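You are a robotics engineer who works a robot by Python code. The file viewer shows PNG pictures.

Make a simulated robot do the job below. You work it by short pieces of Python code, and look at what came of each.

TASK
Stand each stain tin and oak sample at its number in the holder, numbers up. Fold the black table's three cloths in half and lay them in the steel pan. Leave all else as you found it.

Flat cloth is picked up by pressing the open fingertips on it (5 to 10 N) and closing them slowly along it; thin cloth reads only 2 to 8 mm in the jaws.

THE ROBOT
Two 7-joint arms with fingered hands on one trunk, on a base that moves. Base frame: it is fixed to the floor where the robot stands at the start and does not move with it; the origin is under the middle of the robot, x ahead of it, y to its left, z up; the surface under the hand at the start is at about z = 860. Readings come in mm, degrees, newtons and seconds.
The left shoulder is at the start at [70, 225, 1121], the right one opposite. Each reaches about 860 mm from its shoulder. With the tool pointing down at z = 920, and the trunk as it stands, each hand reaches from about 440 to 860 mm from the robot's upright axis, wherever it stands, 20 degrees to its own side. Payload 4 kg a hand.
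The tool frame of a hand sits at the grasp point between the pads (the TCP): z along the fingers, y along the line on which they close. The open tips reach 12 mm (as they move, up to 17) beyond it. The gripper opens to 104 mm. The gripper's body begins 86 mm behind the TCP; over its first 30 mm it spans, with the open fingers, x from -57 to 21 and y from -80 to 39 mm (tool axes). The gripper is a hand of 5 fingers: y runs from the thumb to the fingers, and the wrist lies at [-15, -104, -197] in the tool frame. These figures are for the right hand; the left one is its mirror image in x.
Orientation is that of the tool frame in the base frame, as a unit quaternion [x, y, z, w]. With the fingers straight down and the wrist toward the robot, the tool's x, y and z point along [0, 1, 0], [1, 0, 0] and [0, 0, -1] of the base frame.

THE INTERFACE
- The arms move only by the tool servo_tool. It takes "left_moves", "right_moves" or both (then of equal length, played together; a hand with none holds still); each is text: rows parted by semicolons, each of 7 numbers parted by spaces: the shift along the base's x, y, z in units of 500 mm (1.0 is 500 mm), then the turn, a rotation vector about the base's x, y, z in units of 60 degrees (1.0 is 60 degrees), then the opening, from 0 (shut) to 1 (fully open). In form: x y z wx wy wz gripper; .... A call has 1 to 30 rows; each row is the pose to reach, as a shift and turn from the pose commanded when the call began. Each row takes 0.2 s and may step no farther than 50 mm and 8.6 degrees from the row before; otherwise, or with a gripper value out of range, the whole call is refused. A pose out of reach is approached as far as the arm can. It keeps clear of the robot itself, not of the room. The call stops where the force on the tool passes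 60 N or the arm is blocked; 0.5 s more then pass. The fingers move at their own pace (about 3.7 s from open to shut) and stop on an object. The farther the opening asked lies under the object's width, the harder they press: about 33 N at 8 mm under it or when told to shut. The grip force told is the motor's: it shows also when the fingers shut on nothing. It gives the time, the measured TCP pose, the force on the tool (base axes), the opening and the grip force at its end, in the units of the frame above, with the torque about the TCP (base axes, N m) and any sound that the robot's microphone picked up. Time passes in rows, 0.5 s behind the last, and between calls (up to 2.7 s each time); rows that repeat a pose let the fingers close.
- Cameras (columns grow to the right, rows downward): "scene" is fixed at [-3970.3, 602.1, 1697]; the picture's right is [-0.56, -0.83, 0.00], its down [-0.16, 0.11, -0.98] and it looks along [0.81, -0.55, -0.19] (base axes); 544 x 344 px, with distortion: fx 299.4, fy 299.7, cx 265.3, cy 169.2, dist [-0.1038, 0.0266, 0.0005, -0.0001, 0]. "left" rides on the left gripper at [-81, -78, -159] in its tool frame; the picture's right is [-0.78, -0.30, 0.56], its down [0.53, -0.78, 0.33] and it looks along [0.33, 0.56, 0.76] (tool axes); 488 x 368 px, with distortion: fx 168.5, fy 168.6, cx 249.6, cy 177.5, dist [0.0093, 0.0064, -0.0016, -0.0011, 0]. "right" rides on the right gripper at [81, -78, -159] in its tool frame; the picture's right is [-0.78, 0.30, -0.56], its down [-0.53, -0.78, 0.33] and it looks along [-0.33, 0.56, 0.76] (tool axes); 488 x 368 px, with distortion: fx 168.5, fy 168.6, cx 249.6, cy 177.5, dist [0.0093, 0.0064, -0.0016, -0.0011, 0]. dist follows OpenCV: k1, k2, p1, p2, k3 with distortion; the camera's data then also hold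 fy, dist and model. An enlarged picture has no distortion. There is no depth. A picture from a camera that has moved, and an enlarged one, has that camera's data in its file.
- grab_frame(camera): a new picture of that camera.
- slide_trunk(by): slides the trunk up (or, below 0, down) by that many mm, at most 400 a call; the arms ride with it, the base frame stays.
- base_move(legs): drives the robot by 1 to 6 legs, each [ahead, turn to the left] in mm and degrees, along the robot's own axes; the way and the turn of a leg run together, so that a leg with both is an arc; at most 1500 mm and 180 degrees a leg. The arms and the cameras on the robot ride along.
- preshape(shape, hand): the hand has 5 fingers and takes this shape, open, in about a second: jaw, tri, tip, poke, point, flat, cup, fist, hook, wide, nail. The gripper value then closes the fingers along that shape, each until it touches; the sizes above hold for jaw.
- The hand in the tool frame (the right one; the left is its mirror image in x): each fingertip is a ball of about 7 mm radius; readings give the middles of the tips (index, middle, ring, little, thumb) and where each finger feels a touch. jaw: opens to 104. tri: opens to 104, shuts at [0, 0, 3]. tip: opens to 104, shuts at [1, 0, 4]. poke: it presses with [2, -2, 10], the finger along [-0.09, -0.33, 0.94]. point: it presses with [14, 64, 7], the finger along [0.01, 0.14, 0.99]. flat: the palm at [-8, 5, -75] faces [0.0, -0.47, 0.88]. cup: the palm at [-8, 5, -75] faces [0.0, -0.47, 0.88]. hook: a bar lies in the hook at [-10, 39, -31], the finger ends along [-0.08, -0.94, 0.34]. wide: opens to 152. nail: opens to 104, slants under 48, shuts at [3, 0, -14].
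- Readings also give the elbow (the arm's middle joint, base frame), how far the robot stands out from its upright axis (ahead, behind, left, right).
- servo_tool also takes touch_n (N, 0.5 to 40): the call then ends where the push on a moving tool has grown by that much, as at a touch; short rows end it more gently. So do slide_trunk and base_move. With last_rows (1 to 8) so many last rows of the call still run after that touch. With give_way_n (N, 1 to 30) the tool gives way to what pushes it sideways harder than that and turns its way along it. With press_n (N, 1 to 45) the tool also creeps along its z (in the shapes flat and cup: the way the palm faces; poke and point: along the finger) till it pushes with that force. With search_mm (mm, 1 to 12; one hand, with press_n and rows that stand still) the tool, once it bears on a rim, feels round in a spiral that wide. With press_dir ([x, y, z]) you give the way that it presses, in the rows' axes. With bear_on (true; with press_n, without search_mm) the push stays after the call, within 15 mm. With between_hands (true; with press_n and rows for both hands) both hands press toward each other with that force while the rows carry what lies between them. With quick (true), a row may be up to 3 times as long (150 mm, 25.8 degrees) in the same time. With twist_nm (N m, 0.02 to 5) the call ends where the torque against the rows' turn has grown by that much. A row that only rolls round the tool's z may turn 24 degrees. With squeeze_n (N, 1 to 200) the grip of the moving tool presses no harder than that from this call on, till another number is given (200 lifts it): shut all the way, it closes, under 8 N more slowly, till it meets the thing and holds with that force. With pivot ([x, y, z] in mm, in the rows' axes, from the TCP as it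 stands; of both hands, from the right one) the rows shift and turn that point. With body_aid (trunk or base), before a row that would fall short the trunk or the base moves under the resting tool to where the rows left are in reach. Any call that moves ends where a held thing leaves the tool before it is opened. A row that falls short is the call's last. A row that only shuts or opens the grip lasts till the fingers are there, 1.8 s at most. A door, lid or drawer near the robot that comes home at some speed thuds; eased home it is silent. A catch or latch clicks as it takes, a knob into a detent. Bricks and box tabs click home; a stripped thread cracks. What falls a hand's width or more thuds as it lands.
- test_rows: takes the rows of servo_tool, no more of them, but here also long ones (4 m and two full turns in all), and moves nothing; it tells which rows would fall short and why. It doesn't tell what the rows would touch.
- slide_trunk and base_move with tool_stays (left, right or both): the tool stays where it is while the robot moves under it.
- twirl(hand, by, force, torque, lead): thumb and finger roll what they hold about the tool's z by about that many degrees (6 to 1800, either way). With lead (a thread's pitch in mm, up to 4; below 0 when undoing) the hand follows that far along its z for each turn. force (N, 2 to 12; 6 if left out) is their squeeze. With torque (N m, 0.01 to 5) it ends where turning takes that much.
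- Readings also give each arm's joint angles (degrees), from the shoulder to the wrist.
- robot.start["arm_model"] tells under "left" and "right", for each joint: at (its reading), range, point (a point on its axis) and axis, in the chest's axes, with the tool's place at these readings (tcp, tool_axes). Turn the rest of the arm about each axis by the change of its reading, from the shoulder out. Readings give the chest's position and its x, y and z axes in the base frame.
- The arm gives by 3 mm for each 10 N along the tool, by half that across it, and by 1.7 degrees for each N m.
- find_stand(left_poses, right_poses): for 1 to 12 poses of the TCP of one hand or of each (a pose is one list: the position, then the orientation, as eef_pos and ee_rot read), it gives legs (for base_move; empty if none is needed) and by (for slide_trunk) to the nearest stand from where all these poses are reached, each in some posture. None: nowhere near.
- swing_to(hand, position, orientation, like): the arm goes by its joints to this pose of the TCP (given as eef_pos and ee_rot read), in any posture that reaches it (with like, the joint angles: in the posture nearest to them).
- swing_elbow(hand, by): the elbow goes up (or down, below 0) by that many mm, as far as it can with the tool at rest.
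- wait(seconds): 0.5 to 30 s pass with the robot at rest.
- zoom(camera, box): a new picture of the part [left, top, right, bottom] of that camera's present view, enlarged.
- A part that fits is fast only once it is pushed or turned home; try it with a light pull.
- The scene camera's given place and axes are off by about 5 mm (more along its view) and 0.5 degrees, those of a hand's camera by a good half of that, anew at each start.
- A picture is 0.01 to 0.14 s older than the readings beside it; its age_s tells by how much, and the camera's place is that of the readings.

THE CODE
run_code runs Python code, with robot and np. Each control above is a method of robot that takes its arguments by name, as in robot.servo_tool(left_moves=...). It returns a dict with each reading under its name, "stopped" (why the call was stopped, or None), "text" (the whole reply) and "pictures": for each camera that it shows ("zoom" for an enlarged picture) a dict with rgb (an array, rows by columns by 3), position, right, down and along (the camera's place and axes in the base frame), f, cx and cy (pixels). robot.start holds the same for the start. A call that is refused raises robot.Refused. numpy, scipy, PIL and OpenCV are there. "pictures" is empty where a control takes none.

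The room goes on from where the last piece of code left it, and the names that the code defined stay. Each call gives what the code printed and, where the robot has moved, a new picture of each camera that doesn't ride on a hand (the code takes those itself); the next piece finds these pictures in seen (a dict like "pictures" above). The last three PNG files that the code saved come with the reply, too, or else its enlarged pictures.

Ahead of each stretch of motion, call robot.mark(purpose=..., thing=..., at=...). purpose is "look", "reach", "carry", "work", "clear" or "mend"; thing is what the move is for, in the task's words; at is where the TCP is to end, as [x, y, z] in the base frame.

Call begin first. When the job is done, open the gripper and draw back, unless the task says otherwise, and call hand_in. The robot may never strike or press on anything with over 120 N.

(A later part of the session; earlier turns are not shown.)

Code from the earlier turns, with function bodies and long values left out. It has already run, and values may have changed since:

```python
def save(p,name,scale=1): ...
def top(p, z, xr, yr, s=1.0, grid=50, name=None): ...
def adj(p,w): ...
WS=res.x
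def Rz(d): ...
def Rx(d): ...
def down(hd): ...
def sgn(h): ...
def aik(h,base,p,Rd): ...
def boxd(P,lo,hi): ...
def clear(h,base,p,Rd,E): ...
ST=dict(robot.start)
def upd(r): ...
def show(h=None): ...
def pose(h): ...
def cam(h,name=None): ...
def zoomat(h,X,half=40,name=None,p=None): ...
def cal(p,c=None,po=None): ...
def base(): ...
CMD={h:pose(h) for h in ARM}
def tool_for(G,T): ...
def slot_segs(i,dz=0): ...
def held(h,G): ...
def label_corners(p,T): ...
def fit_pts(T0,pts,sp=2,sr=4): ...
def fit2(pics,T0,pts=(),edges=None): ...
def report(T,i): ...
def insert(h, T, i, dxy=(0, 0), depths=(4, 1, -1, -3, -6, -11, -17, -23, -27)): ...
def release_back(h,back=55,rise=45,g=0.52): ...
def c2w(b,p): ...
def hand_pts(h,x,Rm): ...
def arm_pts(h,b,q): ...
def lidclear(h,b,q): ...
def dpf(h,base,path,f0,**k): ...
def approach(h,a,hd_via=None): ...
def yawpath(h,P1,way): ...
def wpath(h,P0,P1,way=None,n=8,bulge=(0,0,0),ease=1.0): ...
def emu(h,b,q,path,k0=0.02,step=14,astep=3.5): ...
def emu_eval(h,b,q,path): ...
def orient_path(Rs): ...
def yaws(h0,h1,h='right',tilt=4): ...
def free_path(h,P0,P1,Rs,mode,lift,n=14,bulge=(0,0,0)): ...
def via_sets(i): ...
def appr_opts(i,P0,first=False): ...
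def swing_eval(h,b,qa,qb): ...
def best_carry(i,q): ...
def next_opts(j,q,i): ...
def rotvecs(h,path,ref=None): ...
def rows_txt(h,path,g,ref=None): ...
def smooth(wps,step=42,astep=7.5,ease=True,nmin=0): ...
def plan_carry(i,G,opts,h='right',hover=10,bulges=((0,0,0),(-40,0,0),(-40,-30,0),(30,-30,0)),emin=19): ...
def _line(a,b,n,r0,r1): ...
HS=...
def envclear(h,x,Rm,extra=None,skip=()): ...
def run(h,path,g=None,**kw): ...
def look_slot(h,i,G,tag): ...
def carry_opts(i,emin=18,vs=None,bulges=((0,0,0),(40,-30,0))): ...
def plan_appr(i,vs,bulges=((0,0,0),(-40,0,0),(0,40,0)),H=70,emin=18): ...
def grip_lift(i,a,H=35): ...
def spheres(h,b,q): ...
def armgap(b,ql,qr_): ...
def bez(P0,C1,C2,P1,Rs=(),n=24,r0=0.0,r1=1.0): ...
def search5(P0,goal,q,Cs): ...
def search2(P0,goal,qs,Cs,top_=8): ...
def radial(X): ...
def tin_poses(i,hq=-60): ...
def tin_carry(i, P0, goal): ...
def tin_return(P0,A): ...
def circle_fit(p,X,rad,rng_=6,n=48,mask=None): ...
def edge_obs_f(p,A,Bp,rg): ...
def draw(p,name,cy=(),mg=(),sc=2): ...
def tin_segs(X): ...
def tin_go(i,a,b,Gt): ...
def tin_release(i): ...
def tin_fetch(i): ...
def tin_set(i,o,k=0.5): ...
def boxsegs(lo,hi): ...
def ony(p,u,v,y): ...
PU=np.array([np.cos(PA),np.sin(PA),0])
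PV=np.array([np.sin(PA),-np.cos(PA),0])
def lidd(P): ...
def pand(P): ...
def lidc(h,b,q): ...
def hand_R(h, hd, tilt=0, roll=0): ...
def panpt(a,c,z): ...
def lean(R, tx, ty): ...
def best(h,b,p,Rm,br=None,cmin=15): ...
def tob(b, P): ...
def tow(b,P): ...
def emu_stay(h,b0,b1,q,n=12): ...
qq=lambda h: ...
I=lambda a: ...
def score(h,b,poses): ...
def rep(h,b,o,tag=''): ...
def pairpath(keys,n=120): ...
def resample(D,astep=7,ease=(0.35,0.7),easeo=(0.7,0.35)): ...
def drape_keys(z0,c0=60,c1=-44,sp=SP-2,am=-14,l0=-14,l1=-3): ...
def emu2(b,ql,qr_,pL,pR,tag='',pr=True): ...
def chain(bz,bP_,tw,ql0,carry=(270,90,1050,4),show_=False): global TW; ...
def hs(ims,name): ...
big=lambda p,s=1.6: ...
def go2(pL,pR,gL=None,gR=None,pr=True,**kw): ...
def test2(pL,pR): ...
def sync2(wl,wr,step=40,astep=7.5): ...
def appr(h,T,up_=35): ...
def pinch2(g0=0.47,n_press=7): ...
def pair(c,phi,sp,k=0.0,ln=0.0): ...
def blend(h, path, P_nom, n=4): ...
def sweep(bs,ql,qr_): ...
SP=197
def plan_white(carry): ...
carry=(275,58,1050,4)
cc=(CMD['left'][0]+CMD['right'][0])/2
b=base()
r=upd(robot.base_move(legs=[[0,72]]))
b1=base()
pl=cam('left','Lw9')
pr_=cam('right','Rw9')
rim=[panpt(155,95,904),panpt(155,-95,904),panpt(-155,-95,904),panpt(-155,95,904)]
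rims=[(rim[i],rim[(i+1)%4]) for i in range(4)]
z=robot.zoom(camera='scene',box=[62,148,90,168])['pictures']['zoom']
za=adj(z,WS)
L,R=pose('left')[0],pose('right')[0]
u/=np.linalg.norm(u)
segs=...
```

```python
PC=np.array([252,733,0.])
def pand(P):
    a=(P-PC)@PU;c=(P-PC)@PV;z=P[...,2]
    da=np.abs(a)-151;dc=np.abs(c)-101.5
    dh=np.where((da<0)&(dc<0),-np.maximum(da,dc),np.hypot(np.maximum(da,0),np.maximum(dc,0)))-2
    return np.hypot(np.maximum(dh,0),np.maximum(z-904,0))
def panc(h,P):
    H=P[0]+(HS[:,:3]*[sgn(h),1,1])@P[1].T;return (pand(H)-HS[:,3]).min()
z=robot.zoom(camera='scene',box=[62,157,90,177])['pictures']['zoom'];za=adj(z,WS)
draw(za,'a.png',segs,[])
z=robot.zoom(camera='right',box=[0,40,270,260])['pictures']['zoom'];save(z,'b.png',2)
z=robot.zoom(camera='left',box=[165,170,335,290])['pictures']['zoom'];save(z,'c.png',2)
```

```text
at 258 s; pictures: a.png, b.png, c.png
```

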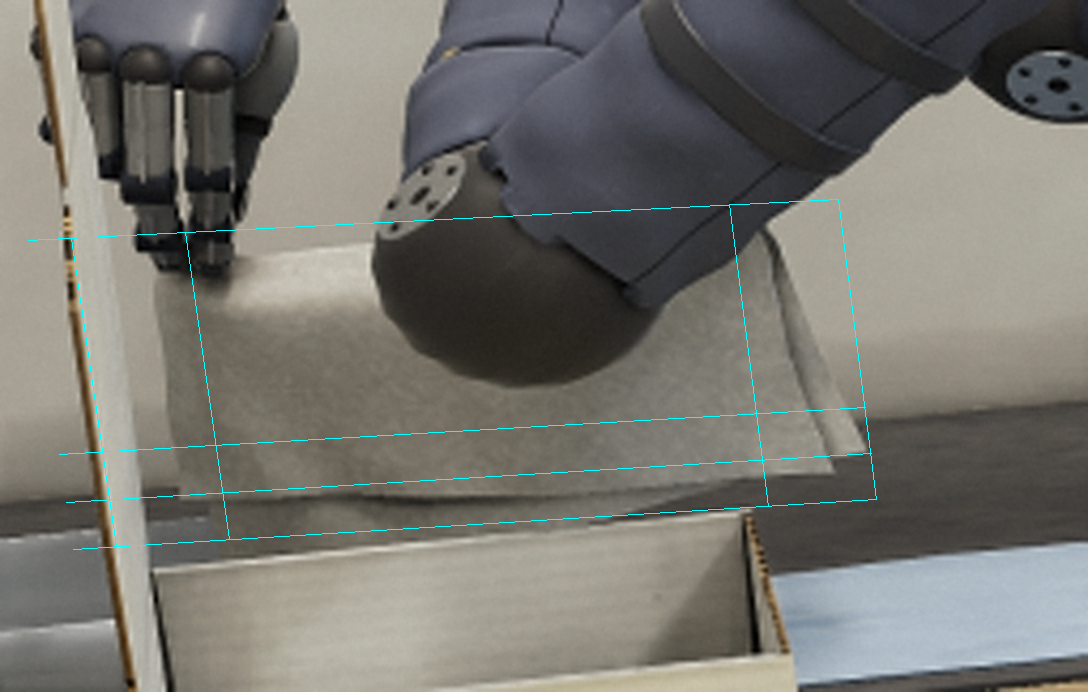

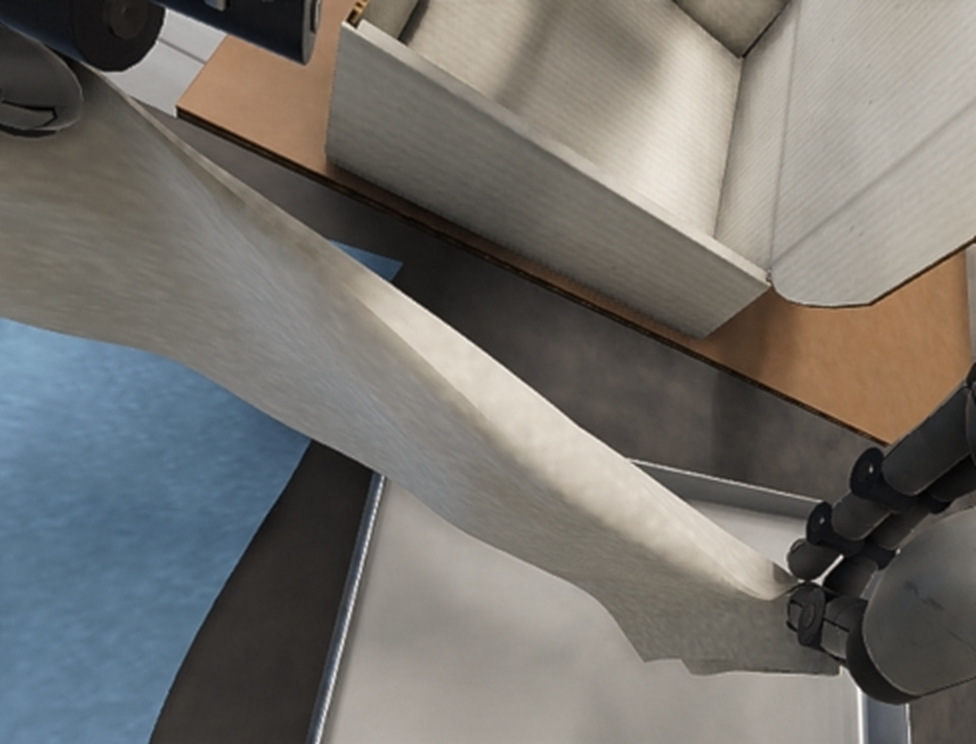

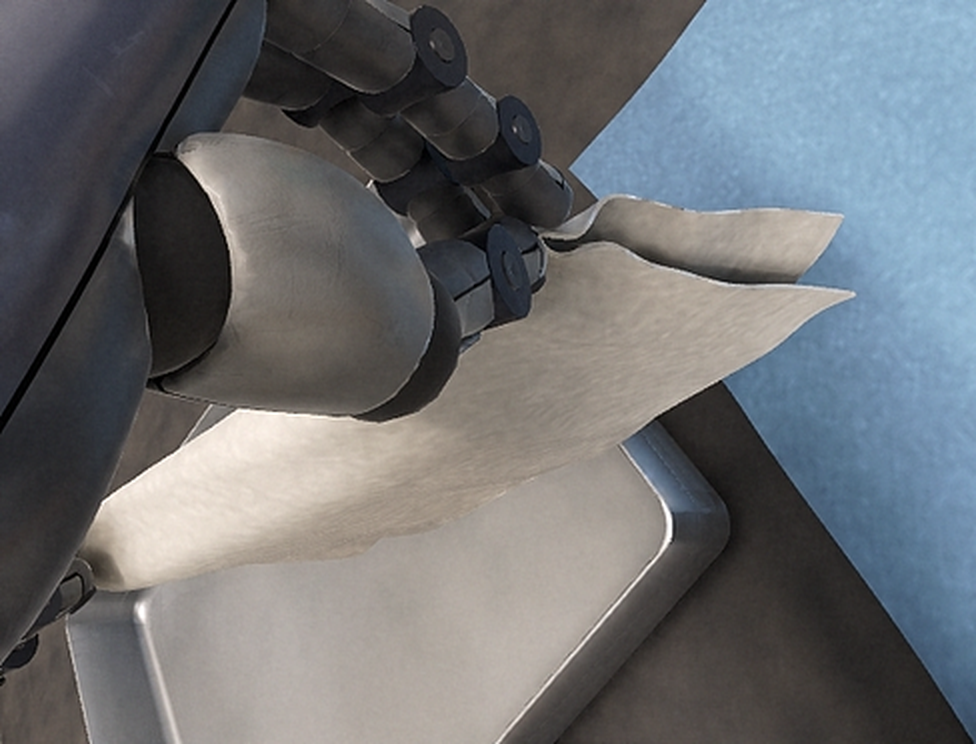

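```python
b=base();cc=(CMD['left'][0]+CMD['right'][0])/2;uu=CMD['right'][0]-CMD['left'][0];ph=np.degrees(np.arctan2(uu[1],uu[0]));print(cc,ph)
N=pair(cc,ph,195,0.5,0)
DZ=5;AM=-3
f=lambda c,z,l,v,sp=196.5:[*panpt(AM,c,z),95.5,sp,1,l,v]
keys1=[[*cc,ph,195,0.5,0,30],[272,665,1054,89,196,0.85,-7,32],f(66,1042,-12,25)]
pL,pR,_=resample(pairpath(keys1));N=pair(cc,ph,195,0.5,0);pL=blend('left',pL,N[0]);pR=blend('right',pR,N[1])
ql,qr2=emu2(b,qq('left'),qq('right'),pL,pR,'carry');print(len(pL),test2(pL,pR))
keys2=[f(66,1042,-12,22),f(66,995,-12,16),f(50,972,-11,16),f(13,940,-7,18),f(-31,908,-1,16),f(-50,895,2,14)]
dL,dR,_=resample(pairpath(keys2));emu2(b,ql,qr2,dL,dR,'drape');print(len(dL),[round(panc('left',P)) for P in dL[-4:]],[round(panc('right',P)) for P in dR[-4:]])
```

```text
[ 201.4  593.4 1049.8] 75.83799375355972
carry left err 0.2 mg 16 cl 64 lid 68 q [53, -7, -61, 78, 32, -54, 1] elb [-125, 563, 1114]
carry right err 0.7 mg 24 cl 125 lid 62 q [71, 12, -36, 34, 70, -83, -104] elb [318, 467, 1212]
   gap 29 min j4 [78, 34] min j2 [-7, 12]
9 every row is in reach
drape left err 0.2 mg 16 cl 61 lid 62 q [44, 7, -71, 86, 31, -55, 1] elb [-211, 559, 1070]
drape right err 0.2 mg 18 cl 94 lid 78 q [60, 2, -31, 20, 76, -70, -115] elb [256, 470, 1154]
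   gap 32 min j4 [75, 20] min j2 [-7, 2]
14 [25, 13, 4, 1] [29, 15, 6, 2]
at 258 s; pictures: scene
```

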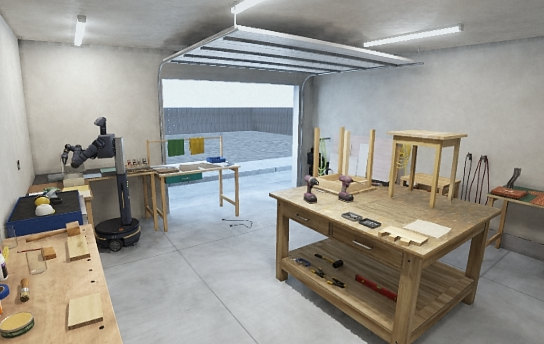

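```python
AM=-7
keys1=[[*cc,ph,195,0.5,0,30],[272,662,1054,89,196,0.85,-7,32],f(66,1042,-12,25)]
pL,pR,_=resample(pairpath(keys1));pL=blend('left',pL,N[0]);pR=blend('right',pR,N[1])
robot.mark(purpose='carry',thing='white cloth',at=I(pR[-1][0]))
r=go2(pL,pR,0,0)
pl=cam('left','Lw10');pr_=cam('right','Rw10');hs([big(pl),big(pr_)],'a.png')
print(ST['left_fingertips'],ST['right_fingertips'])
z=robot.zoom(camera='scene',box=[48,150,90,180])['pictures']['zoom'];save(z,'b.png',2)
print('gap',armgap(base(),qq('left'),qq('right')),'lid',lidc('left',base(),qq('left')))
```

```text
left pos [327.5, 633.6, 1044.3] F [-1.5, 1.6, 0.9] gap 0.3 gf 13.4 q [64.7, -2.7, -77.0, 79.1, 37.5, -47.0, 15.7] elb [-137.0, 603.0, 1166.0]
right pos [307.7, 829.7, 1036.5] F [0.5, -2.4, -1.8] gap 0.0 gf 13.5 q [69.0, 12.5, -33.0, 37.0, 67.4, -84.0, -103.2] elb [318.0, 463.0, 1202.0]
t 260.9 base [-70.6, 193.7, 71.7] chest [-71.6, 193.0, 1302.6] stopped None
["left joints allow a turn about the tool's z of: [70.0, -50.0]", "right joints allow a turn about the tool's z of: [40.0, -10.0]", 'stops so far: 1']
[[-9.4, 7.1, 4.2], [9.7, 6.9, 3.2], [25.2, -4.8, -64.9], [36.9, -5.6, -70.7], [0.5, -1.5, 1.4]] [[7.1, -1.8, 3.2], [-8.8, -3.3, 3.1], [-25.3, -5.5, -64.6], [-36.4, -6.6, -69.3], [-0.5, -15.4, 2.6]]
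gap 28.78270845128148 lid 49.14807533017506
at 261 s; pictures: scene, a.png, b.png
```

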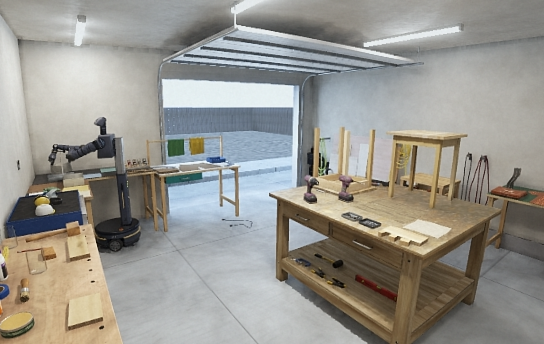

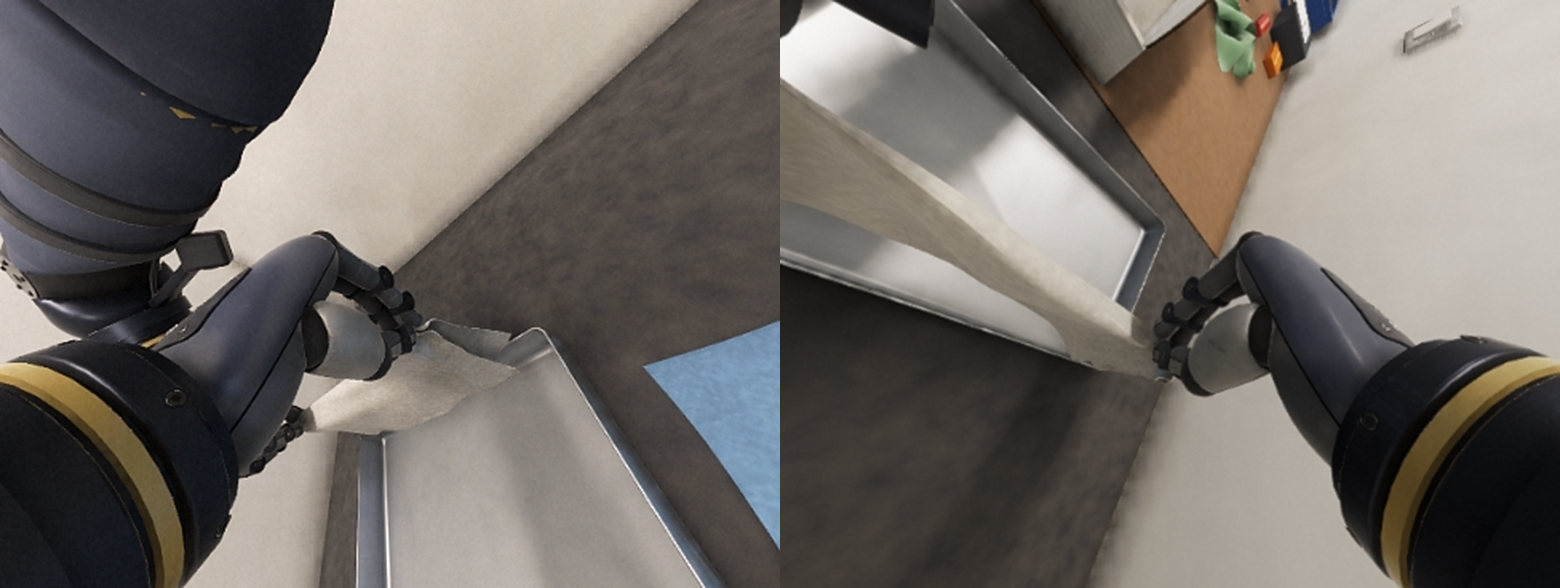

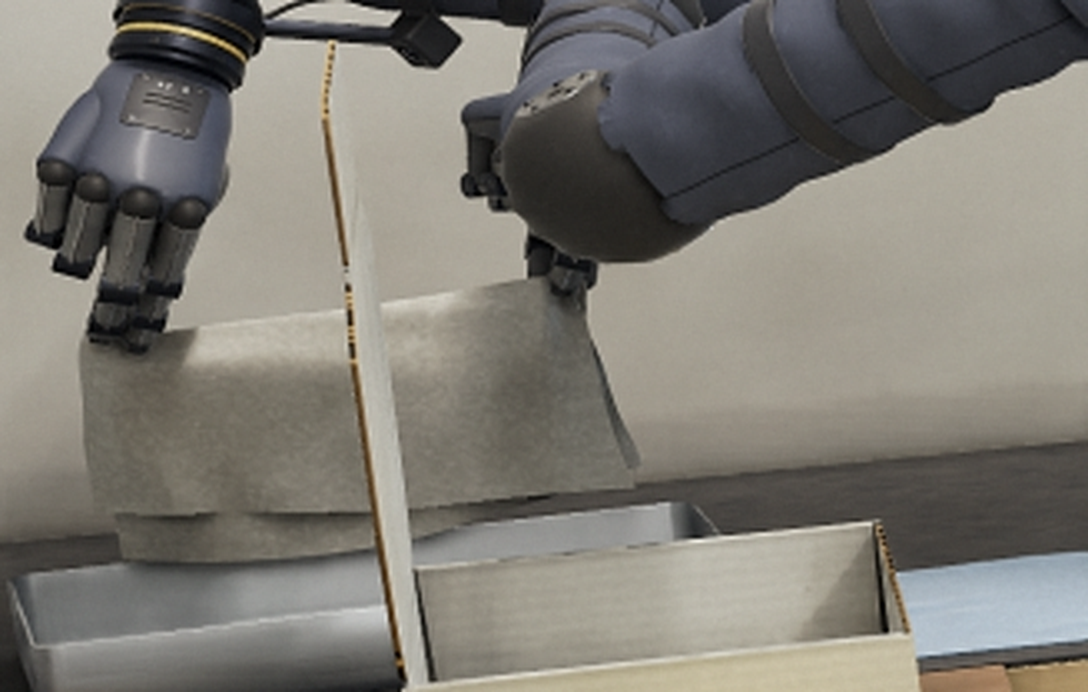

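```python
keys2=[f(66,1042,-12,20),f(57,1018,-12,20),f(54,994,-12,16),f(41,972,-11,16),f(7,941,-7,18),f(-32,910,-2,16),f(-48,898,0,14)]
dL,dR,_=resample(pairpath(keys2));ql,qr2=emu2(base(),qq('left'),qq('right'),dL,dR,'drape');print(len(dL),test2(dL,dR),[round(panc('left',P)) for P in dL[-4:]],[round(panc('right',P)) for P in dR[-4:]])
```

```text
drape left err 0.3 mg 21 cl 47 lid 49 q [55, 10, -85, 87, 33, -47, 15] elb [-215, 597, 1114]
drape right err 0.1 mg 26 cl 94 lid 75 q [57, 3, -30, 29, 72, -71, -110] elb [263, 458, 1138]
   gap 32 min j4 [79, 29] min j2 [-2, 3]
14 every row is in reach [27, 15, 6, 3] [30, 16, 8, 4]
at 261 s; pictures: scene
```

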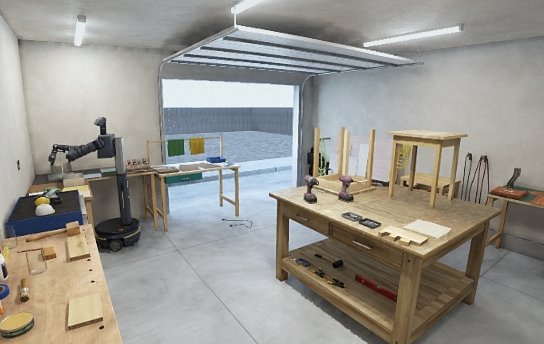

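```python
robot.mark(purpose='carry',thing='white cloth',at=I(dR[-1][0]))
r=go2(dL,dR,0,0)
pl=cam('left','Lw11');pr_=cam('right','Rw11');hs([big(pl),big(pr_)],'a.png')
print(ST['left_fingertips'],ST['right_fingertips'])
hs([top(cal(pl),865,(120,420),(540,920),s=2),top(cal(pr_),865,(120,420),(540,920),s=2)],'c.png')
print('gap',armgap(base(),qq('left'),qq('right')),'lid',lidc('left',base(),qq('left')))
```

```text
left pos [213.4, 622.6, 900.4] F [-0.4, 1.8, 0.4] gap 0.3 gf 12.7 q [56.0, 10.2, -86.8, 87.6, 33.3, -46.8, 17.0] elb [-215.0, 601.0, 1120.0]
right pos [193.8, 819.0, 892.1] F [0.1, -0.9, -0.3] gap 0.0 gf 12.7 q [56.5, 3.1, -29.0, 28.9, 70.9, -71.0, -110.6] elb [260.0, 457.0, 1135.0]
t 264.6 base [-70.6, 193.7, 71.7] chest [-72.0, 193.1, 1302.4] stopped None
["left joints allow a turn about the tool's z of: [90.0, -80.0]", "right joints allow a turn about the tool's z of: [70.0, 0.0]", 'stops so far: 1']
[[-9.4, 7.1, 4.2], [9.7, 6.9, 3.2], [25.2, -4.8, -64.9], [36.9, -5.6, -70.7], [0.5, -1.5, 1.4]] [[7.1, -1.8, 3.2], [-8.8, -3.3, 3.1], [-25.3, -5.5, -64.6], [-36.4, -6.6, -69.3], [-0.5, -15.4, 2.6]]
gap 30.212565717348 lid 50.92705361910805
at 265 s; pictures: scene, a.png, c.png
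```

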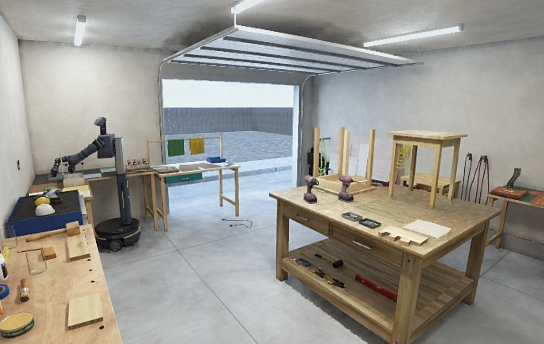

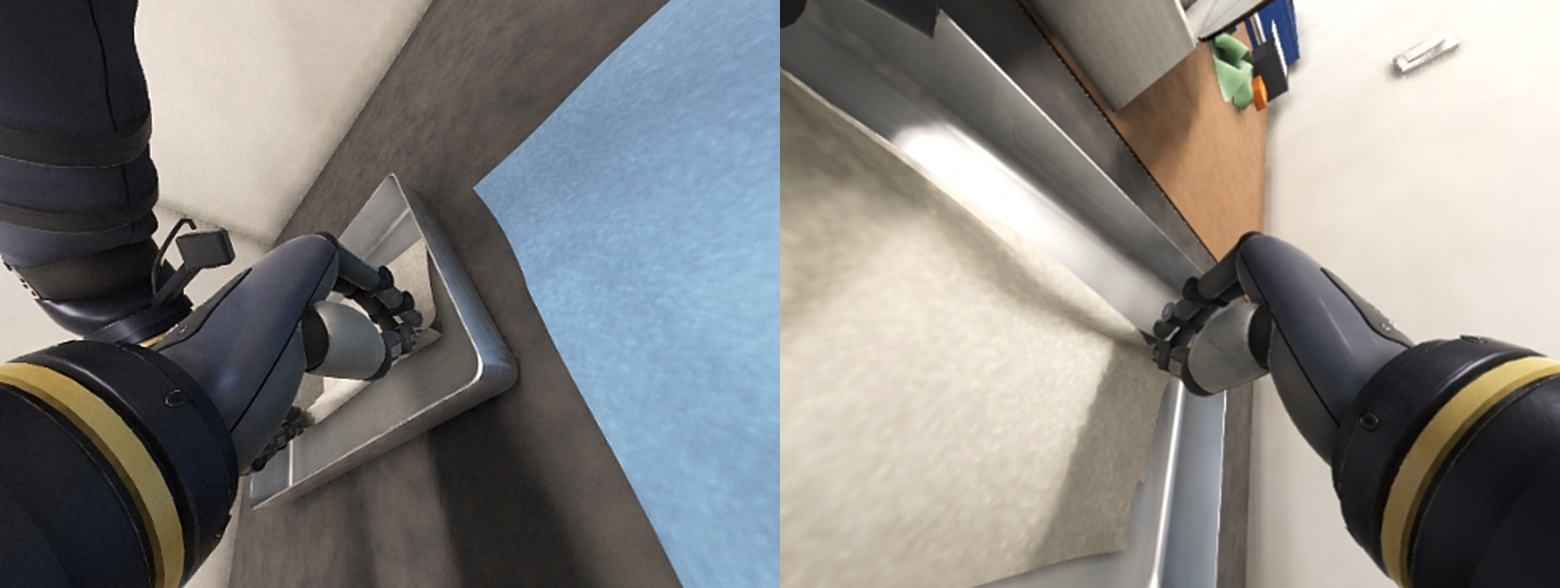

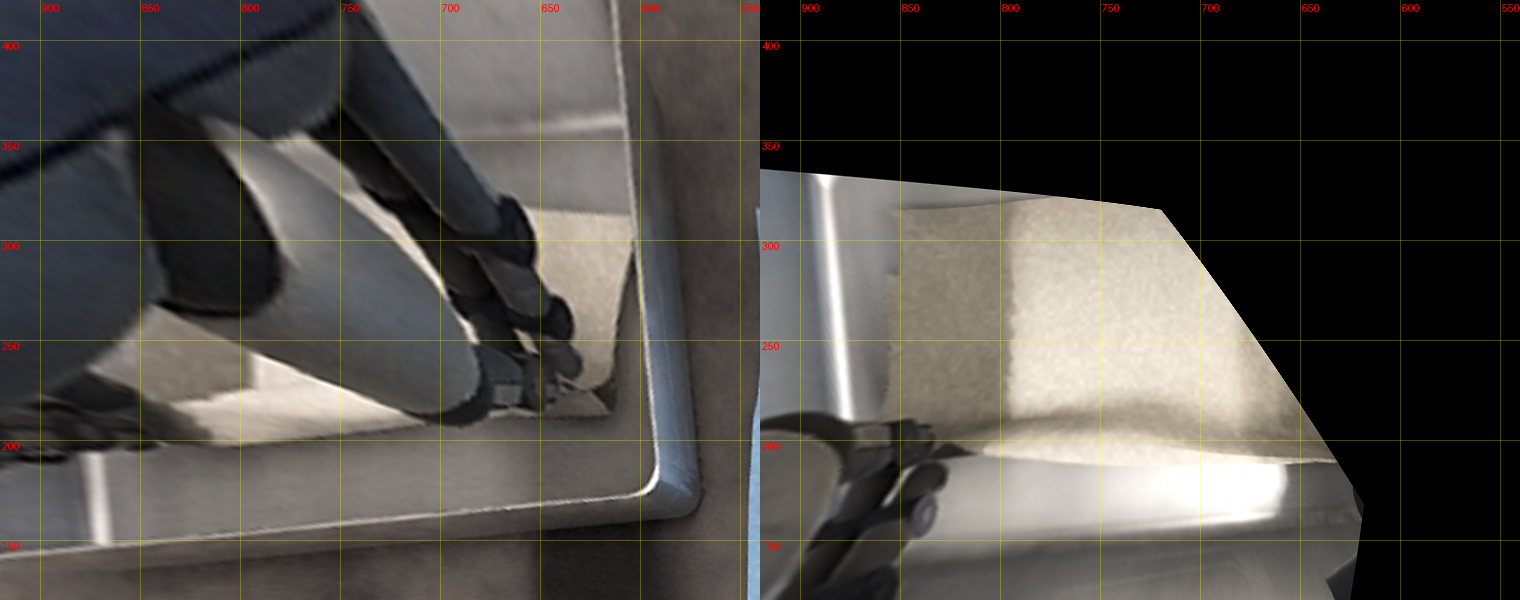

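```python
L,R=CMD['left'],CMD['right']
offs=[(0,0),(0,0),(0,1),(-1,4),(-3,10),(-6,22),(-6,40),(0,60),(10,76),(16,84)]
pL=[(L[0]+PV*c+[0,0,z],L[1]) for c,z in offs];pR=[(R[0]+PV*c+[0,0,z],R[1]) for c,z in offs]
print([round(panc('left',P)) for P in pL],[round(panc('right',P)) for P in pR]);emu2(base(),qq('left'),qq('right'),pL,pR,'up')
robot.mark(purpose='clear',thing='white cloth',at=I(pR[-1][0]))
r=go2(pL,pR,0.27,0.27)
pl=cam('left','Lw12');pr_=cam('right','Rw12');hs([big(pl),big(pr_)],'a.png')
hs([top(cal(pl),865,(120,420),(540,920),s=2),top(cal(pr_),865,(120,420),(540,920),s=2)],'c.png')
```

```text
[3, 3, 3, 3, 6, 11, 26, 46, 65, 75] [4, 4, 4, 4, 5, 9, 23, 44, 63, 72]
up left err 0.3 mg 32 cl 29 lid 31 q [64, 9, -83, 92, 41, -55, 17] elb [-199, 621, 1159]
up right err 0.6 mg 26 cl 93 lid 70 q [59, 8, -29, 43, 71, -80, -99] elb [288, 453, 1147]
   gap 33 min j4 [87, 29] min j2 [9, 3]
left pos [230.0, 623.7, 984.8] F [-0.9, 0.7, 0.9] gap 30.0 gf 0.1 q [63.9, 8.5, -83.2, 92.3, 40.8, -55.4, 17.4] elb [-199.0, 621.0, 1160.0]
right pos [210.5, 820.7, 976.3] F [1.3, -0.8, -1.8] gap 28.6 gf 0.0 q [58.2, 7.7, -28.5, 42.9, 70.2, -79.5, -99.2] elb [287.0, 452.0, 1145.0]
t 267.8 base [-70.6, 193.7, 71.7] chest [-71.9, 193.0, 1302.9] stopped None
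["left joints allow a turn about the tool's z of: [100.0, -80.0]", "right joints allow a turn about the tool's z of: [50.0, -20.0]", 'stops so far: 1']
at 268 s; pictures: scene, a.png, c.png
```

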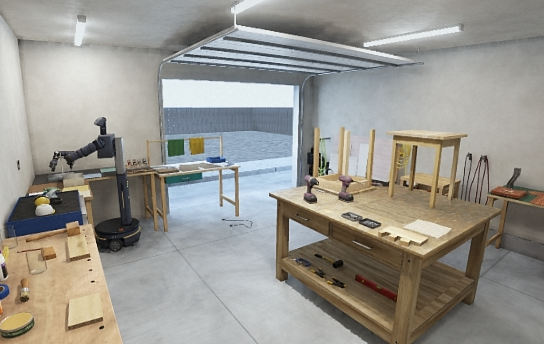

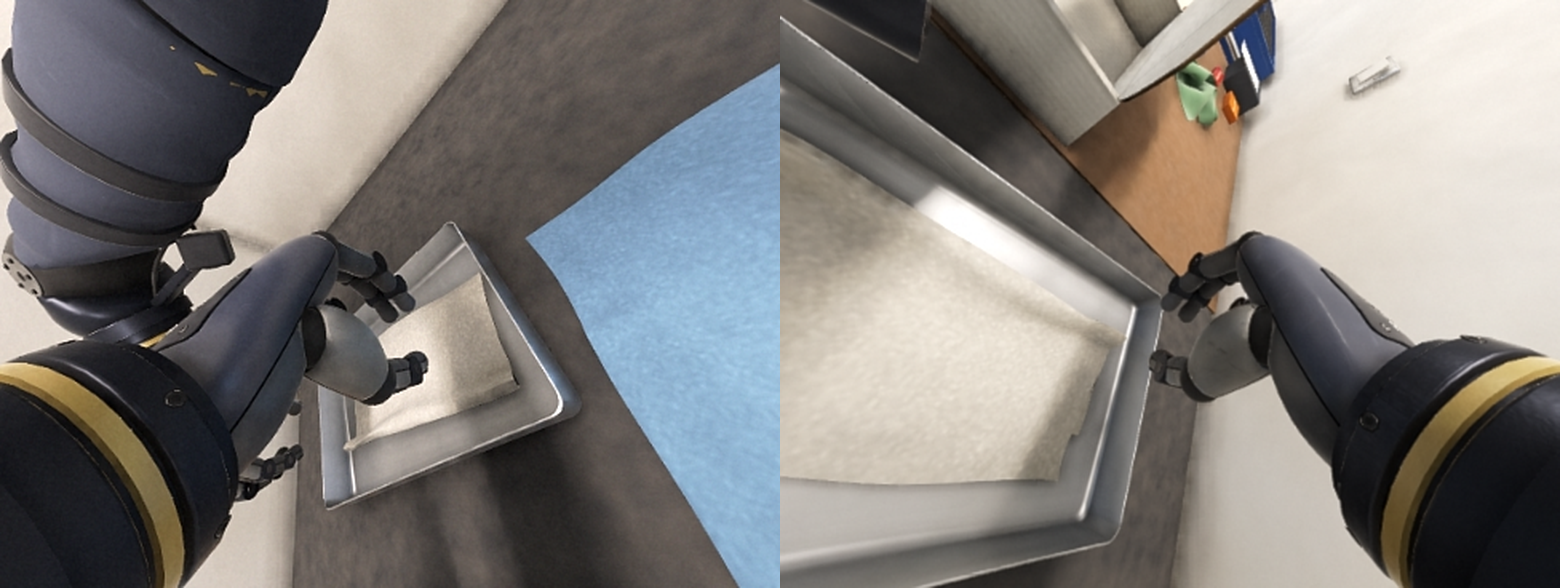

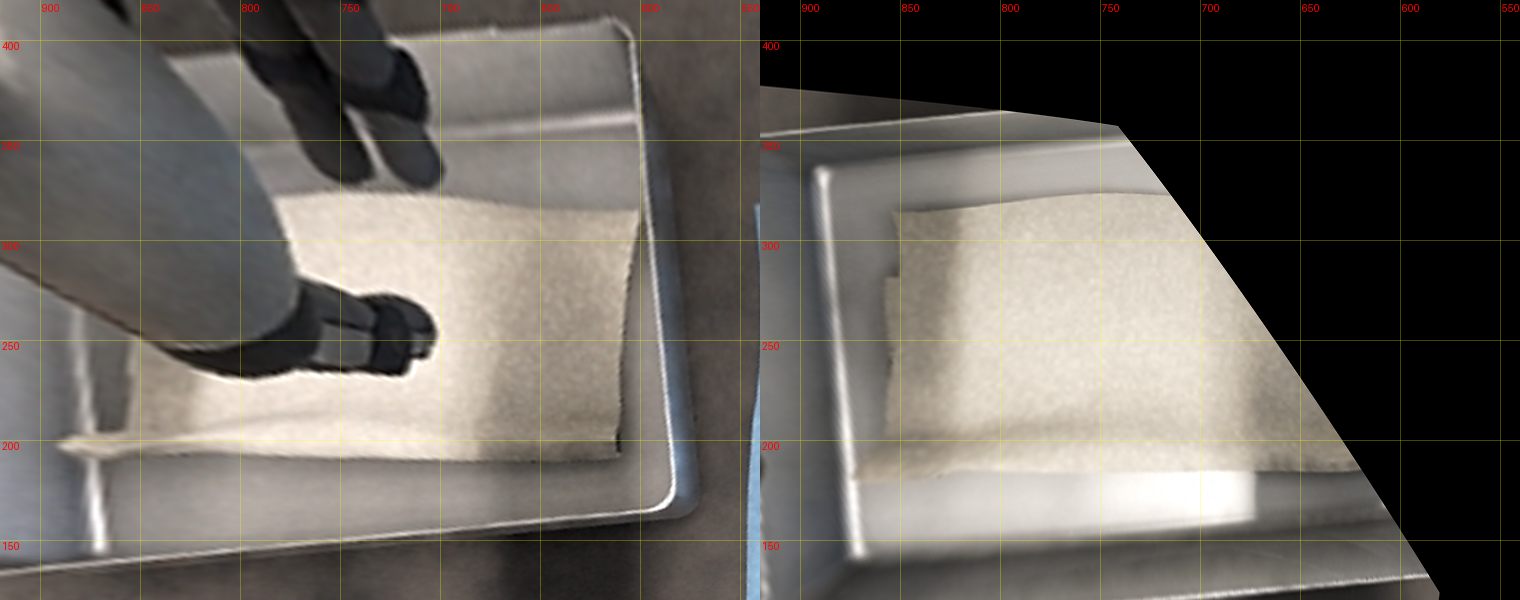

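```python
z=robot.zoom(camera='right',box=[130,170,260,320])['pictures']['zoom'];z['h']='right';save(z,'a.png',2)
top(cal(z),864,(160,350),(760,900),s=5,grid=10,name='b.png')
b=base()
for hd,tx,ty in[(175,-10,-22),(160,-8,-18),(140,-5,-12),(120,0,-10),(100,0,-10),(120,0,-15)]:
    Rt=lean(down(hd),tx,ty);T=(np.array([303,833,874.]),Rt)
    path=smooth([CMD['right'],(np.array([290,832,935.]),Rt),T,(T[0]+[-27,6,0],Rt)])
    o=emu('right',b,qq('right'),path);rep('right',b,o,str((hd,tx,ty)))
    tips=np.array([[7,7,4],[-8,7,4],[0,-7,3]])@Rt.T
    print('   gap',round(min(armgap(b,qq('left'),r_[:7]) for r_ in o)),'pan',round(min(panc('right',P) for P in path)),'minj4',round(o[:,3].min()),np.round(tips,1).tolist())
```

```text
(175, -10, -22) right err 248.6 mg 0 cl 102 lid 89 q [105, -18, -15, 2, 82, -47, -172] elb [224, 512, 1263]
   gap 33 pan -4 minj4 2 [[-6.6, -4.2, -7.3], [-5.8, 9.7, -1.5], [7.4, 0.3, -1.8]]
(160, -8, -18) right err 2.3 mg 0 cl 98 lid 90 q [65, 2, -26, 9, 67, -58, -111] elb [261, 480, 1181]
   gap 20 pan -4 minj4 2 [[-8.2, -2.6, -6.3], [-3.5, 10.7, -1.2], [7.0, -1.5, -2.7]]
(140, -5, -12) right err 0.7 mg 24 cl 98 lid 88 q [56, 6, -25, 27, 62, -55, -81] elb [277, 449, 1133]
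   gap 8 pan 2 minj4 26 [[-9.5, 0.1, -4.9], [0.0, 11.2, -1.7], [5.6, -3.8, -3.4]]
(120, 0, -10) right err 0.4 mg 31 cl 94 lid 87 q [48, 8, -23, 40, 55, -50, -55] elb [280, 422, 1099]
   gap -7 pan -4 minj4 39 [[-9.6, 3.2, -3.5], [3.4, 10.6, -2.2], [3.5, -5.4, -4.0]]
(100, 0, -10) right err 0.4 mg 30 cl 89 lid 77 q [42, 7, -22, 52, 34, -45, -23] elb [269, 399, 1070]
   gap -27 pan -5 minj4 44 [[-8.1, 6.3, -3.0], [6.7, 8.9, -2.5], [1.2, -6.3, -4.2]]
(120, 0, -15) right err 0.4 mg 31 cl 95 lid 87 q [44, 9, -21, 45, 56, -47, -58] elb [280, 406, 1082]
   gap -19 pan -1 minj4 44 [[-9.6, 3.5, -3.2], [3.4, 10.8, -1.3], [3.5, -5.1, -4.5]]
at 268 s; pictures: a.png, b.png
```

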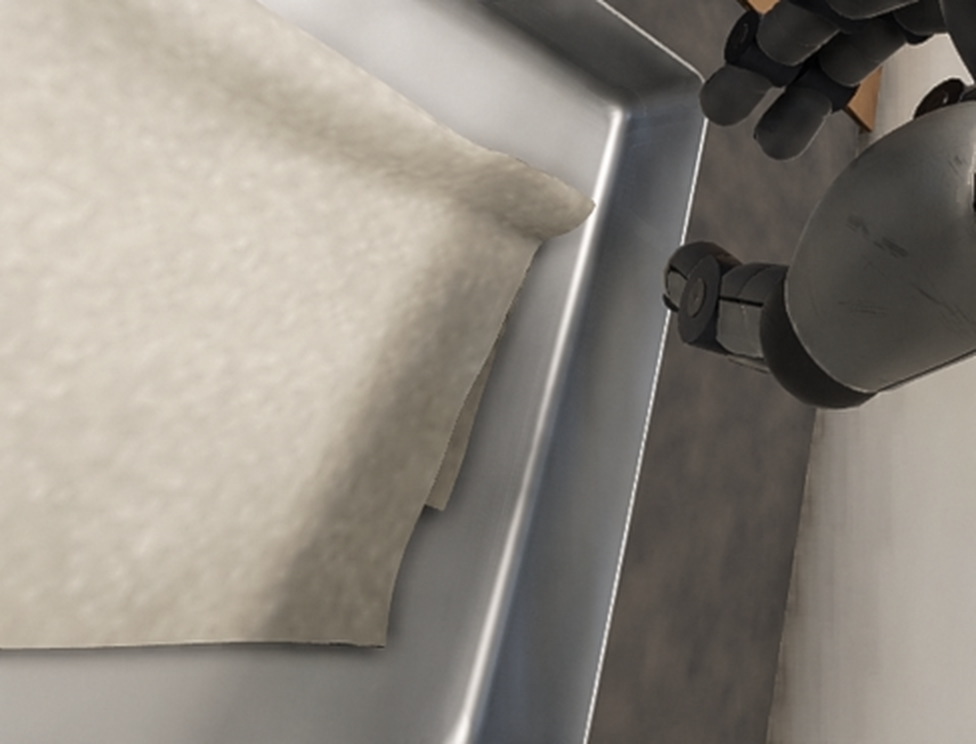

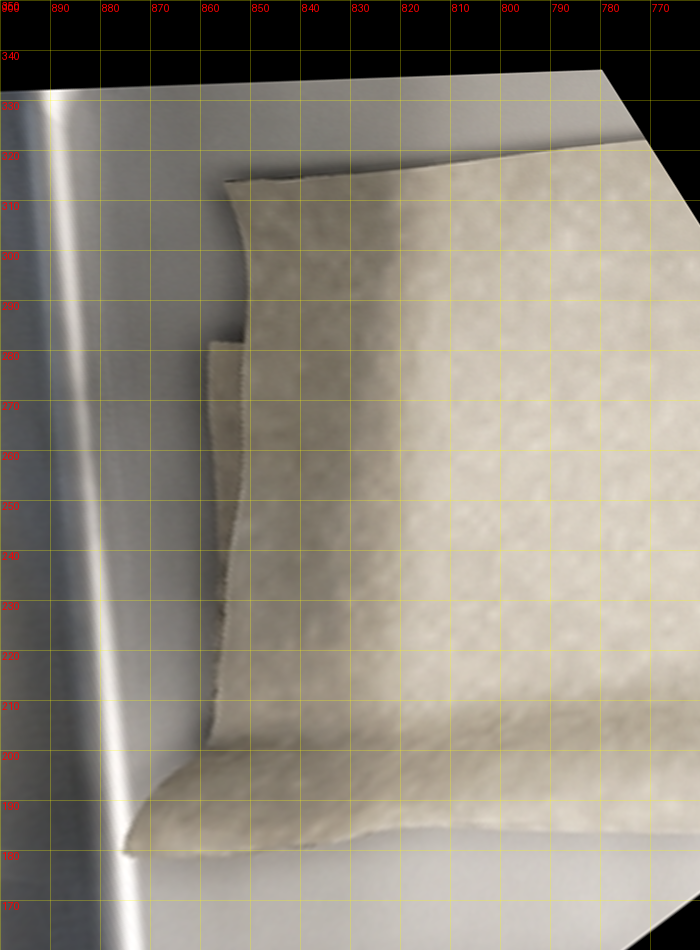

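```python
def panc2(h,P,ty=30):
    H=HS[:,:3].copy();k=np.arange(len(H))<16;w=np.clip(1+(H[:,2]-3)/38*0.45,0.3,1)
    H[k,1]-=np.sign(H[k,1])*(30-ty)*w[k]
    H=P[0]+(H*[sgn(h),1,1])@P[1].T;return (pand(H)-HS[:,3]).min()
for hd,tx,ty in[(120,-3,-18),(115,-6,-18),(110,-5,-16),(125,-5,-20)]:
    Rt=lean(down(hd),tx,ty);th=Rt@np.array([0.5,-17.5,2.5]);T=(np.array([309,826,871.5])-th,Rt)
    tips=np.array([[8,17.5,4],[-8,17.5,4],[0.5,-17.5,2.5]])@Rt.T+T[0]
    print((hd,tx,ty),I(T[0]),np.round(tips,1).tolist(),round(panc2('right',T,17.5),1),round(panc2('right',(T[0]+[-27,6,0],Rt),17.5),1))
b=base()
for nm,P in[('Y',(np.array([198,325,873.]),down(-1))),('Y2',(np.array([198,335,873.]),down(-1))),('X',(np.array([97,424,873.]),down(-91)))]:
    Q,E,m=aik('left',b,*P);k=Q[:,5]<0;Q,E,m=Q[k],E[k],m[k];c=clear('left',b,*P,E)
    print(nm)
    for q,e,mm,cc_ in list(zip(Q,E,m,c))[::2]: print('  ',I(q),I(e),round(mm),round(cc_),round(lidc('left',b,q)))
```

```text
(120, -3, -18) [300, 840, 878] [[284.9, 851.9, 877.0], [298.7, 859.4, 880.2], [309.0, 826.0, 871.5]] 10.0 2.1
(115, -6, -18) [302, 841, 878] [[287.2, 854.0, 876.7], [301.5, 860.2, 880.2], [309.0, 826.0, 871.5]] 8.9 1.0
(110, -5, -16) [303, 841, 878] [[289.8, 855.8, 876.8], [304.7, 860.9, 879.6], [309.0, 826.0, 871.5]] 7.1 -0.7
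(125, -5, -20) [299, 839, 878] [[282.6, 849.8, 876.2], [295.6, 858.2, 880.4], [309.0, 826.0, 871.5]] 9.4 4.1
Y
   [-25, -23, -50, 104, -12, -71, -38] [-165, 175, 1028] 0 -50 164
   [-20, -19, -53, 104, -10, -72, -31] [-177, 201, 1011] 4 -44 164
   [-15, -16, -57, 104, -7, -73, -24] [-187, 230, 997] 7 -20 163
   [-10, -12, -60, 104, -4, -74, -17] [-194, 261, 987] 11 -9 159
   [-4, -10, -65, 104, -2, -74, -11] [-200, 293, 981] 13 1 152
   [2, -7, -69, 104, 1, -74, -4] [-202, 326, 978] 16 9 131
   [7, -5, -74, 104, 4, -74, 3] [-203, 360, 979] 18 16 99
   [13, -4, -78, 104, 7, -73, 10] [-200, 393, 985] 19 21 69
   [19, -3, -83, 104, 10, -72, 16] [-196, 424, 993] 20 29 43
   [25, -2, -88, 104, 12, -71, 23] [-188, 454, 1006] 21 28 28
   [32, -2, -93, 104, 15, -69, 30] [-179, 482, 1022] 21 28 28
   [38, -3, -98, 104, 17, -68, 36] [-168, 507, 1041] 20 44 44
   [44, -4, -103, 104, 19, -66, 43] [-154, 529, 1063] 19 44 66
   [50, -5, -107, 104, 21, -63, 50] [-139, 547, 1086] 18 44 86
   [55, -8, -112, 104, 22, -61, 57] [-123, 560, 1112] 15 44 92
   [61, -10, -116, 104, 24, -59, 63] [-106, 570, 1139] 13 44 83
   [66, -13, -120, 104, 24, -56, 70] [-88, 575, 1167] 10 44 78
   [72, -16, -124, 104, 25, -53, 78] [-70, 575, 1195] 7 44 77
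   [77, -20, -128, 104, 25, -50, 85] [-52, 570, 1222] 3 44 82
Y2
   [-24, -23, -49, 104, -11, -72, -38] [-162, 182, 1025] 0 -50 157
   [-19, -19, -52, 104, -9, -73, -31] [-175, 208, 1009] 4 -39 157
   [-14, -15, -56, 104, -6, -74, -25] [-185, 237, 996] 8 -20 155
   [-8, -12, -59, 104, -3, -74, -18] [-193, 268, 986] 11 -8 151
   [-3, -9, -64, 104, 0, -74, -11] [-199, 300, 980] 14 2 144
   [3, -7, -68, 104, 3, -74, -4] [-202, 333, 978] 16 11 125
   [8, -5, -73, 104, 6, -74, 2] [-203, 366, 980] 18 17 93
   [14, -3, -77, 104, 8, -73, 9] [-201, 399, 986] 20 23 63
   [20, -2, -82, 104, 11, -72, 16] [-197, 431, 995] 21 31 39
   [26, -2, -87, 104, 14, -70, 22] [-190, 461, 1008] 21 26 26
   [32, -1, -92, 104, 16, -69, 29] [-181, 488, 1025] 22 29 30
   [39, -2, -97, 104, 18, -67, 36] [-170, 513, 1044] 21 47 47
   [45, -3, -102, 104, 20, -65, 42] [-157, 535, 1066] 20 52 69
   [51, -5, -107, 104, 22, -62, 49] [-143, 552, 1090] 18 52 88
   [56, -7, -112, 104, 23, -60, 56] [-127, 566, 1116] 16 52 86
   [62, -9, -116, 104, 24, -57, 63] [-110, 575, 1143] 14 52 77
   [67, -12, -120, 104, 25, -55, 70] [-92, 580, 1171] 11 52 73
   [73, -15, -124, 104, 25, -52, 77] [-74, 580, 1199] 8 52 73
   [78, -19, -128, 104, 25, -49, 85] [-55, 575, 1226] 4 52 77
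   [83, -23, -131, 104, 25, -46, 93] [-38, 566, 1253] 0 52 87
X
   [22, -6, -53, 89, 53, -113, -94] [-176, 440, 1004] 2 25 35
   [26, -3, -58, 89, 60, -108, -90] [-185, 466, 1012] 7 26 26
   [31, 0, -64, 89, 66, -103, -88] [-191, 492, 1024] 12 28 28
   [36, 2, -70, 89, 72, -98, -85] [-195, 517, 1039] 17 42 42
   [41, 4, -76, 89, 78, -92, -84] [-196, 540, 1057] 23 60 54
   [46, 5, -83, 89, 83, -86, -83] [-195, 561, 1077] 28 75 54
   [52, 5, -89, 89, 89, -81, -83] [-191, 580, 1099] 28 70 54
   [57, 5, -95, 89, 94, -75, -83] [-185, 596, 1123] 28 54 54
   [63, 4, -102, 89, 100, -69, -83] [-176, 608, 1147] 27 42 44
   [68, 3, -108, 89, 106, -64, -85] [-165, 618, 1173] 26 32 35
   [73, 1, -114, 89, 113, -58, -87] [-153, 623, 1198] 24 27 29
   [78, -2, -120, 89, 120, -53, -90] [-138, 625, 1224] 21 25 27
   [82, -5, -125, 89, 128, -48, -94] [-122, 624, 1248] 18 26 29
   [87, -8, -131, 89, 138, -44, -100] [-105, 618, 1271] 15 34 39
   [91, -12, -136, 89, 148, -41, -107] [-87, 609, 1292] 11 50 54
   [94, -16, -141, 89, 160, -38, -115] [-69, 597, 1312] 4 66 54
at 268 s; pictures: none, as the robot has not moved
```

```python
def chestc(h,b,P):
    H=P[0]+(HS[:,:3]*[sgn(h),1,1])@P[1].T;Hl=(H-np.array([b[0],b[1],b[3]]))@Rz(b[2])
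    return (np.minimum(boxd(Hl,[-130,-130,-190],[110,130,70]),boxd(Hl,[-140,-70,-1000],[0,70,300]))-HS[:,3]).min()
Rt=lean(down(122),-4,-19);th=Rt@np.array([0.5,-17.5,2.5]);TF=(np.array([310,820,874.5])-th,Rt)
LB=(np.array([199,345,940.]),down(-1)@Rx(-2))
P=CMD['left'];wl=bez(P,P[0]+[0,-90,0],LB[0]+[5,90,25],LB)
P=CMD['right'];wr=bez(P,P[0]+[45,8,0],TF[0]+[0,0,75],TF,r0=0.05,r1=0.8)
pL=smooth([CMD['left']]+wl,40,7);pR=smooth([CMD['right']]+wr,24,6)
pR=[CMD['right']]+pR;n=max(len(pL),len(pR));pL=smooth([CMD['left']]+wl,40,7,nmin=n-2);pL+=[pL[-1]]*(n-len(pL))
print(len(pL),len(pR),test2(pL,pR));ql,qr2=emu2(b,qq('left'),qq('right'),pL,pR,'fix')
print([round(panc2('right',P,20)) for P in pR],[round(chestc('left',b,P)) for P in pL],[round(panc('left',P)) for P in pL])
print([round(r_[9]) for r_ in emu('left',b,qq('left'),pL)][::2])
```

```text
13 13 every row is in reach
fix left err 0.2 mg 20 cl 31 lid 33 q [47, -3, -95, 112, 24, -72, 40] elb [-155, 547, 1078]
fix right err 0.3 mg 31 cl 95 lid 83 q [42, 11, -20, 50, 56, -45, -62] elb [292, 390, 1073]
   gap 28 min j4 [94, 42] min j2 [-3, 8]
[77, 80, 78, 75, 71, 66, 60, 53, 44, 34, 25, 11, 9] [205, 181, 157, 133, 109, 85, 61, 38, 16, -2, -5, -5, -5] [70, 64, 66, 76, 93, 112, 133, 151, 167, 186, 194, 194, 194]
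[620, 618, 615, 612, 609, 605, 601, 597, 592, 587, 581, 575, 568, 560, 552, 547]
at 268 s; pictures: scene
```

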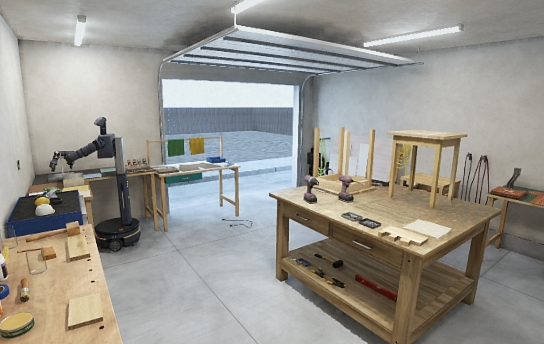

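```python
LB=(np.array([199,388,930.]),down(-1)@Rx(-2))
P=CMD['left'];wl=bez(P,P[0]+[0,-80,0],LB[0]+[5,80,25],LB)
pL=smooth([CMD['left']]+wl,40,7,nmin=len(pR)-3);pL+=[pL[-1]]*(len(pR)-len(pL))
ql,qr2=emu2(b,qq('left'),qq('right'),pL,pR,'fix');print(min(chestc('left',b,P) for P in pL))
robot.mark(purpose='mend',thing='white cloth',at=I(TF[0]))
r=go2(pL,pR,0.5,0.2)
pr_=cam('right','Rw13');pl=cam('left','Lb0');hs([big(pl),big(pr_)],'a.png')
print(ST['right_fingertips']);p,Rm=pose('right');print(np.round(np.array(ST['right_fingertips'])@Rm.T+p,1))
zr=zoomat('right',p,55);save(zr,'b.png',2)
```

```text
fix left err 0.2 mg 25 cl 31 lid 33 q [49, 2, -93, 110, 28, -67, 35] elb [-177, 563, 1085]
fix right err 0.3 mg 31 cl 95 lid 83 q [42, 11, -20, 50, 56, -45, -62] elb [292, 390, 1073]
   gap 34 min j4 [94, 42] min j2 [2, 8]
26.794876960869622
left pos [197.9, 386.9, 930.3] F [-2.0, 0.3, 0.3] gap 51.6 gf 0.0 q [49.3, 1.8, -93.1, 109.8, 28.1, -66.9, 35.7] elb [-176.0, 564.0, 1086.0]
right pos [299.6, 832.7, 880.8] F [1.7, -1.0, 2.3] gap 20.5 gf 0.0 q [41.8, 12.0, -21.6, 50.3, 56.9, -44.7, -61.6] elb [294.0, 388.0, 1073.0]
t 270.8 base [-70.6, 193.7, 71.7] chest [-72.4, 191.8, 1302.2] stopped None
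['right_touch: [-, -, -, -, [3.2, -20.6, 12.1]]', "left joints allow a turn about the tool's z of: [90.0, -40.0]", "right joints allow a turn about the tool's z of: [10.0, -30.0]", 'stops so far: 1']
[[8.3, 17.2, 4.5], [-9.7, 17.7, 4.4], [-25.1, -6.7, -55.2], [-35.3, -8.2, -62.3], [0.2, -17.9, 3.1]]
[[283.7 844.  878.8]
 [298.5 853.2 883.2]
 [320.4 821.4 937. ]
 [329.3 822.8 945.7]
 [309.3 819.2 873.5]]
at 271 s; pictures: scene, a.png, b.png
```

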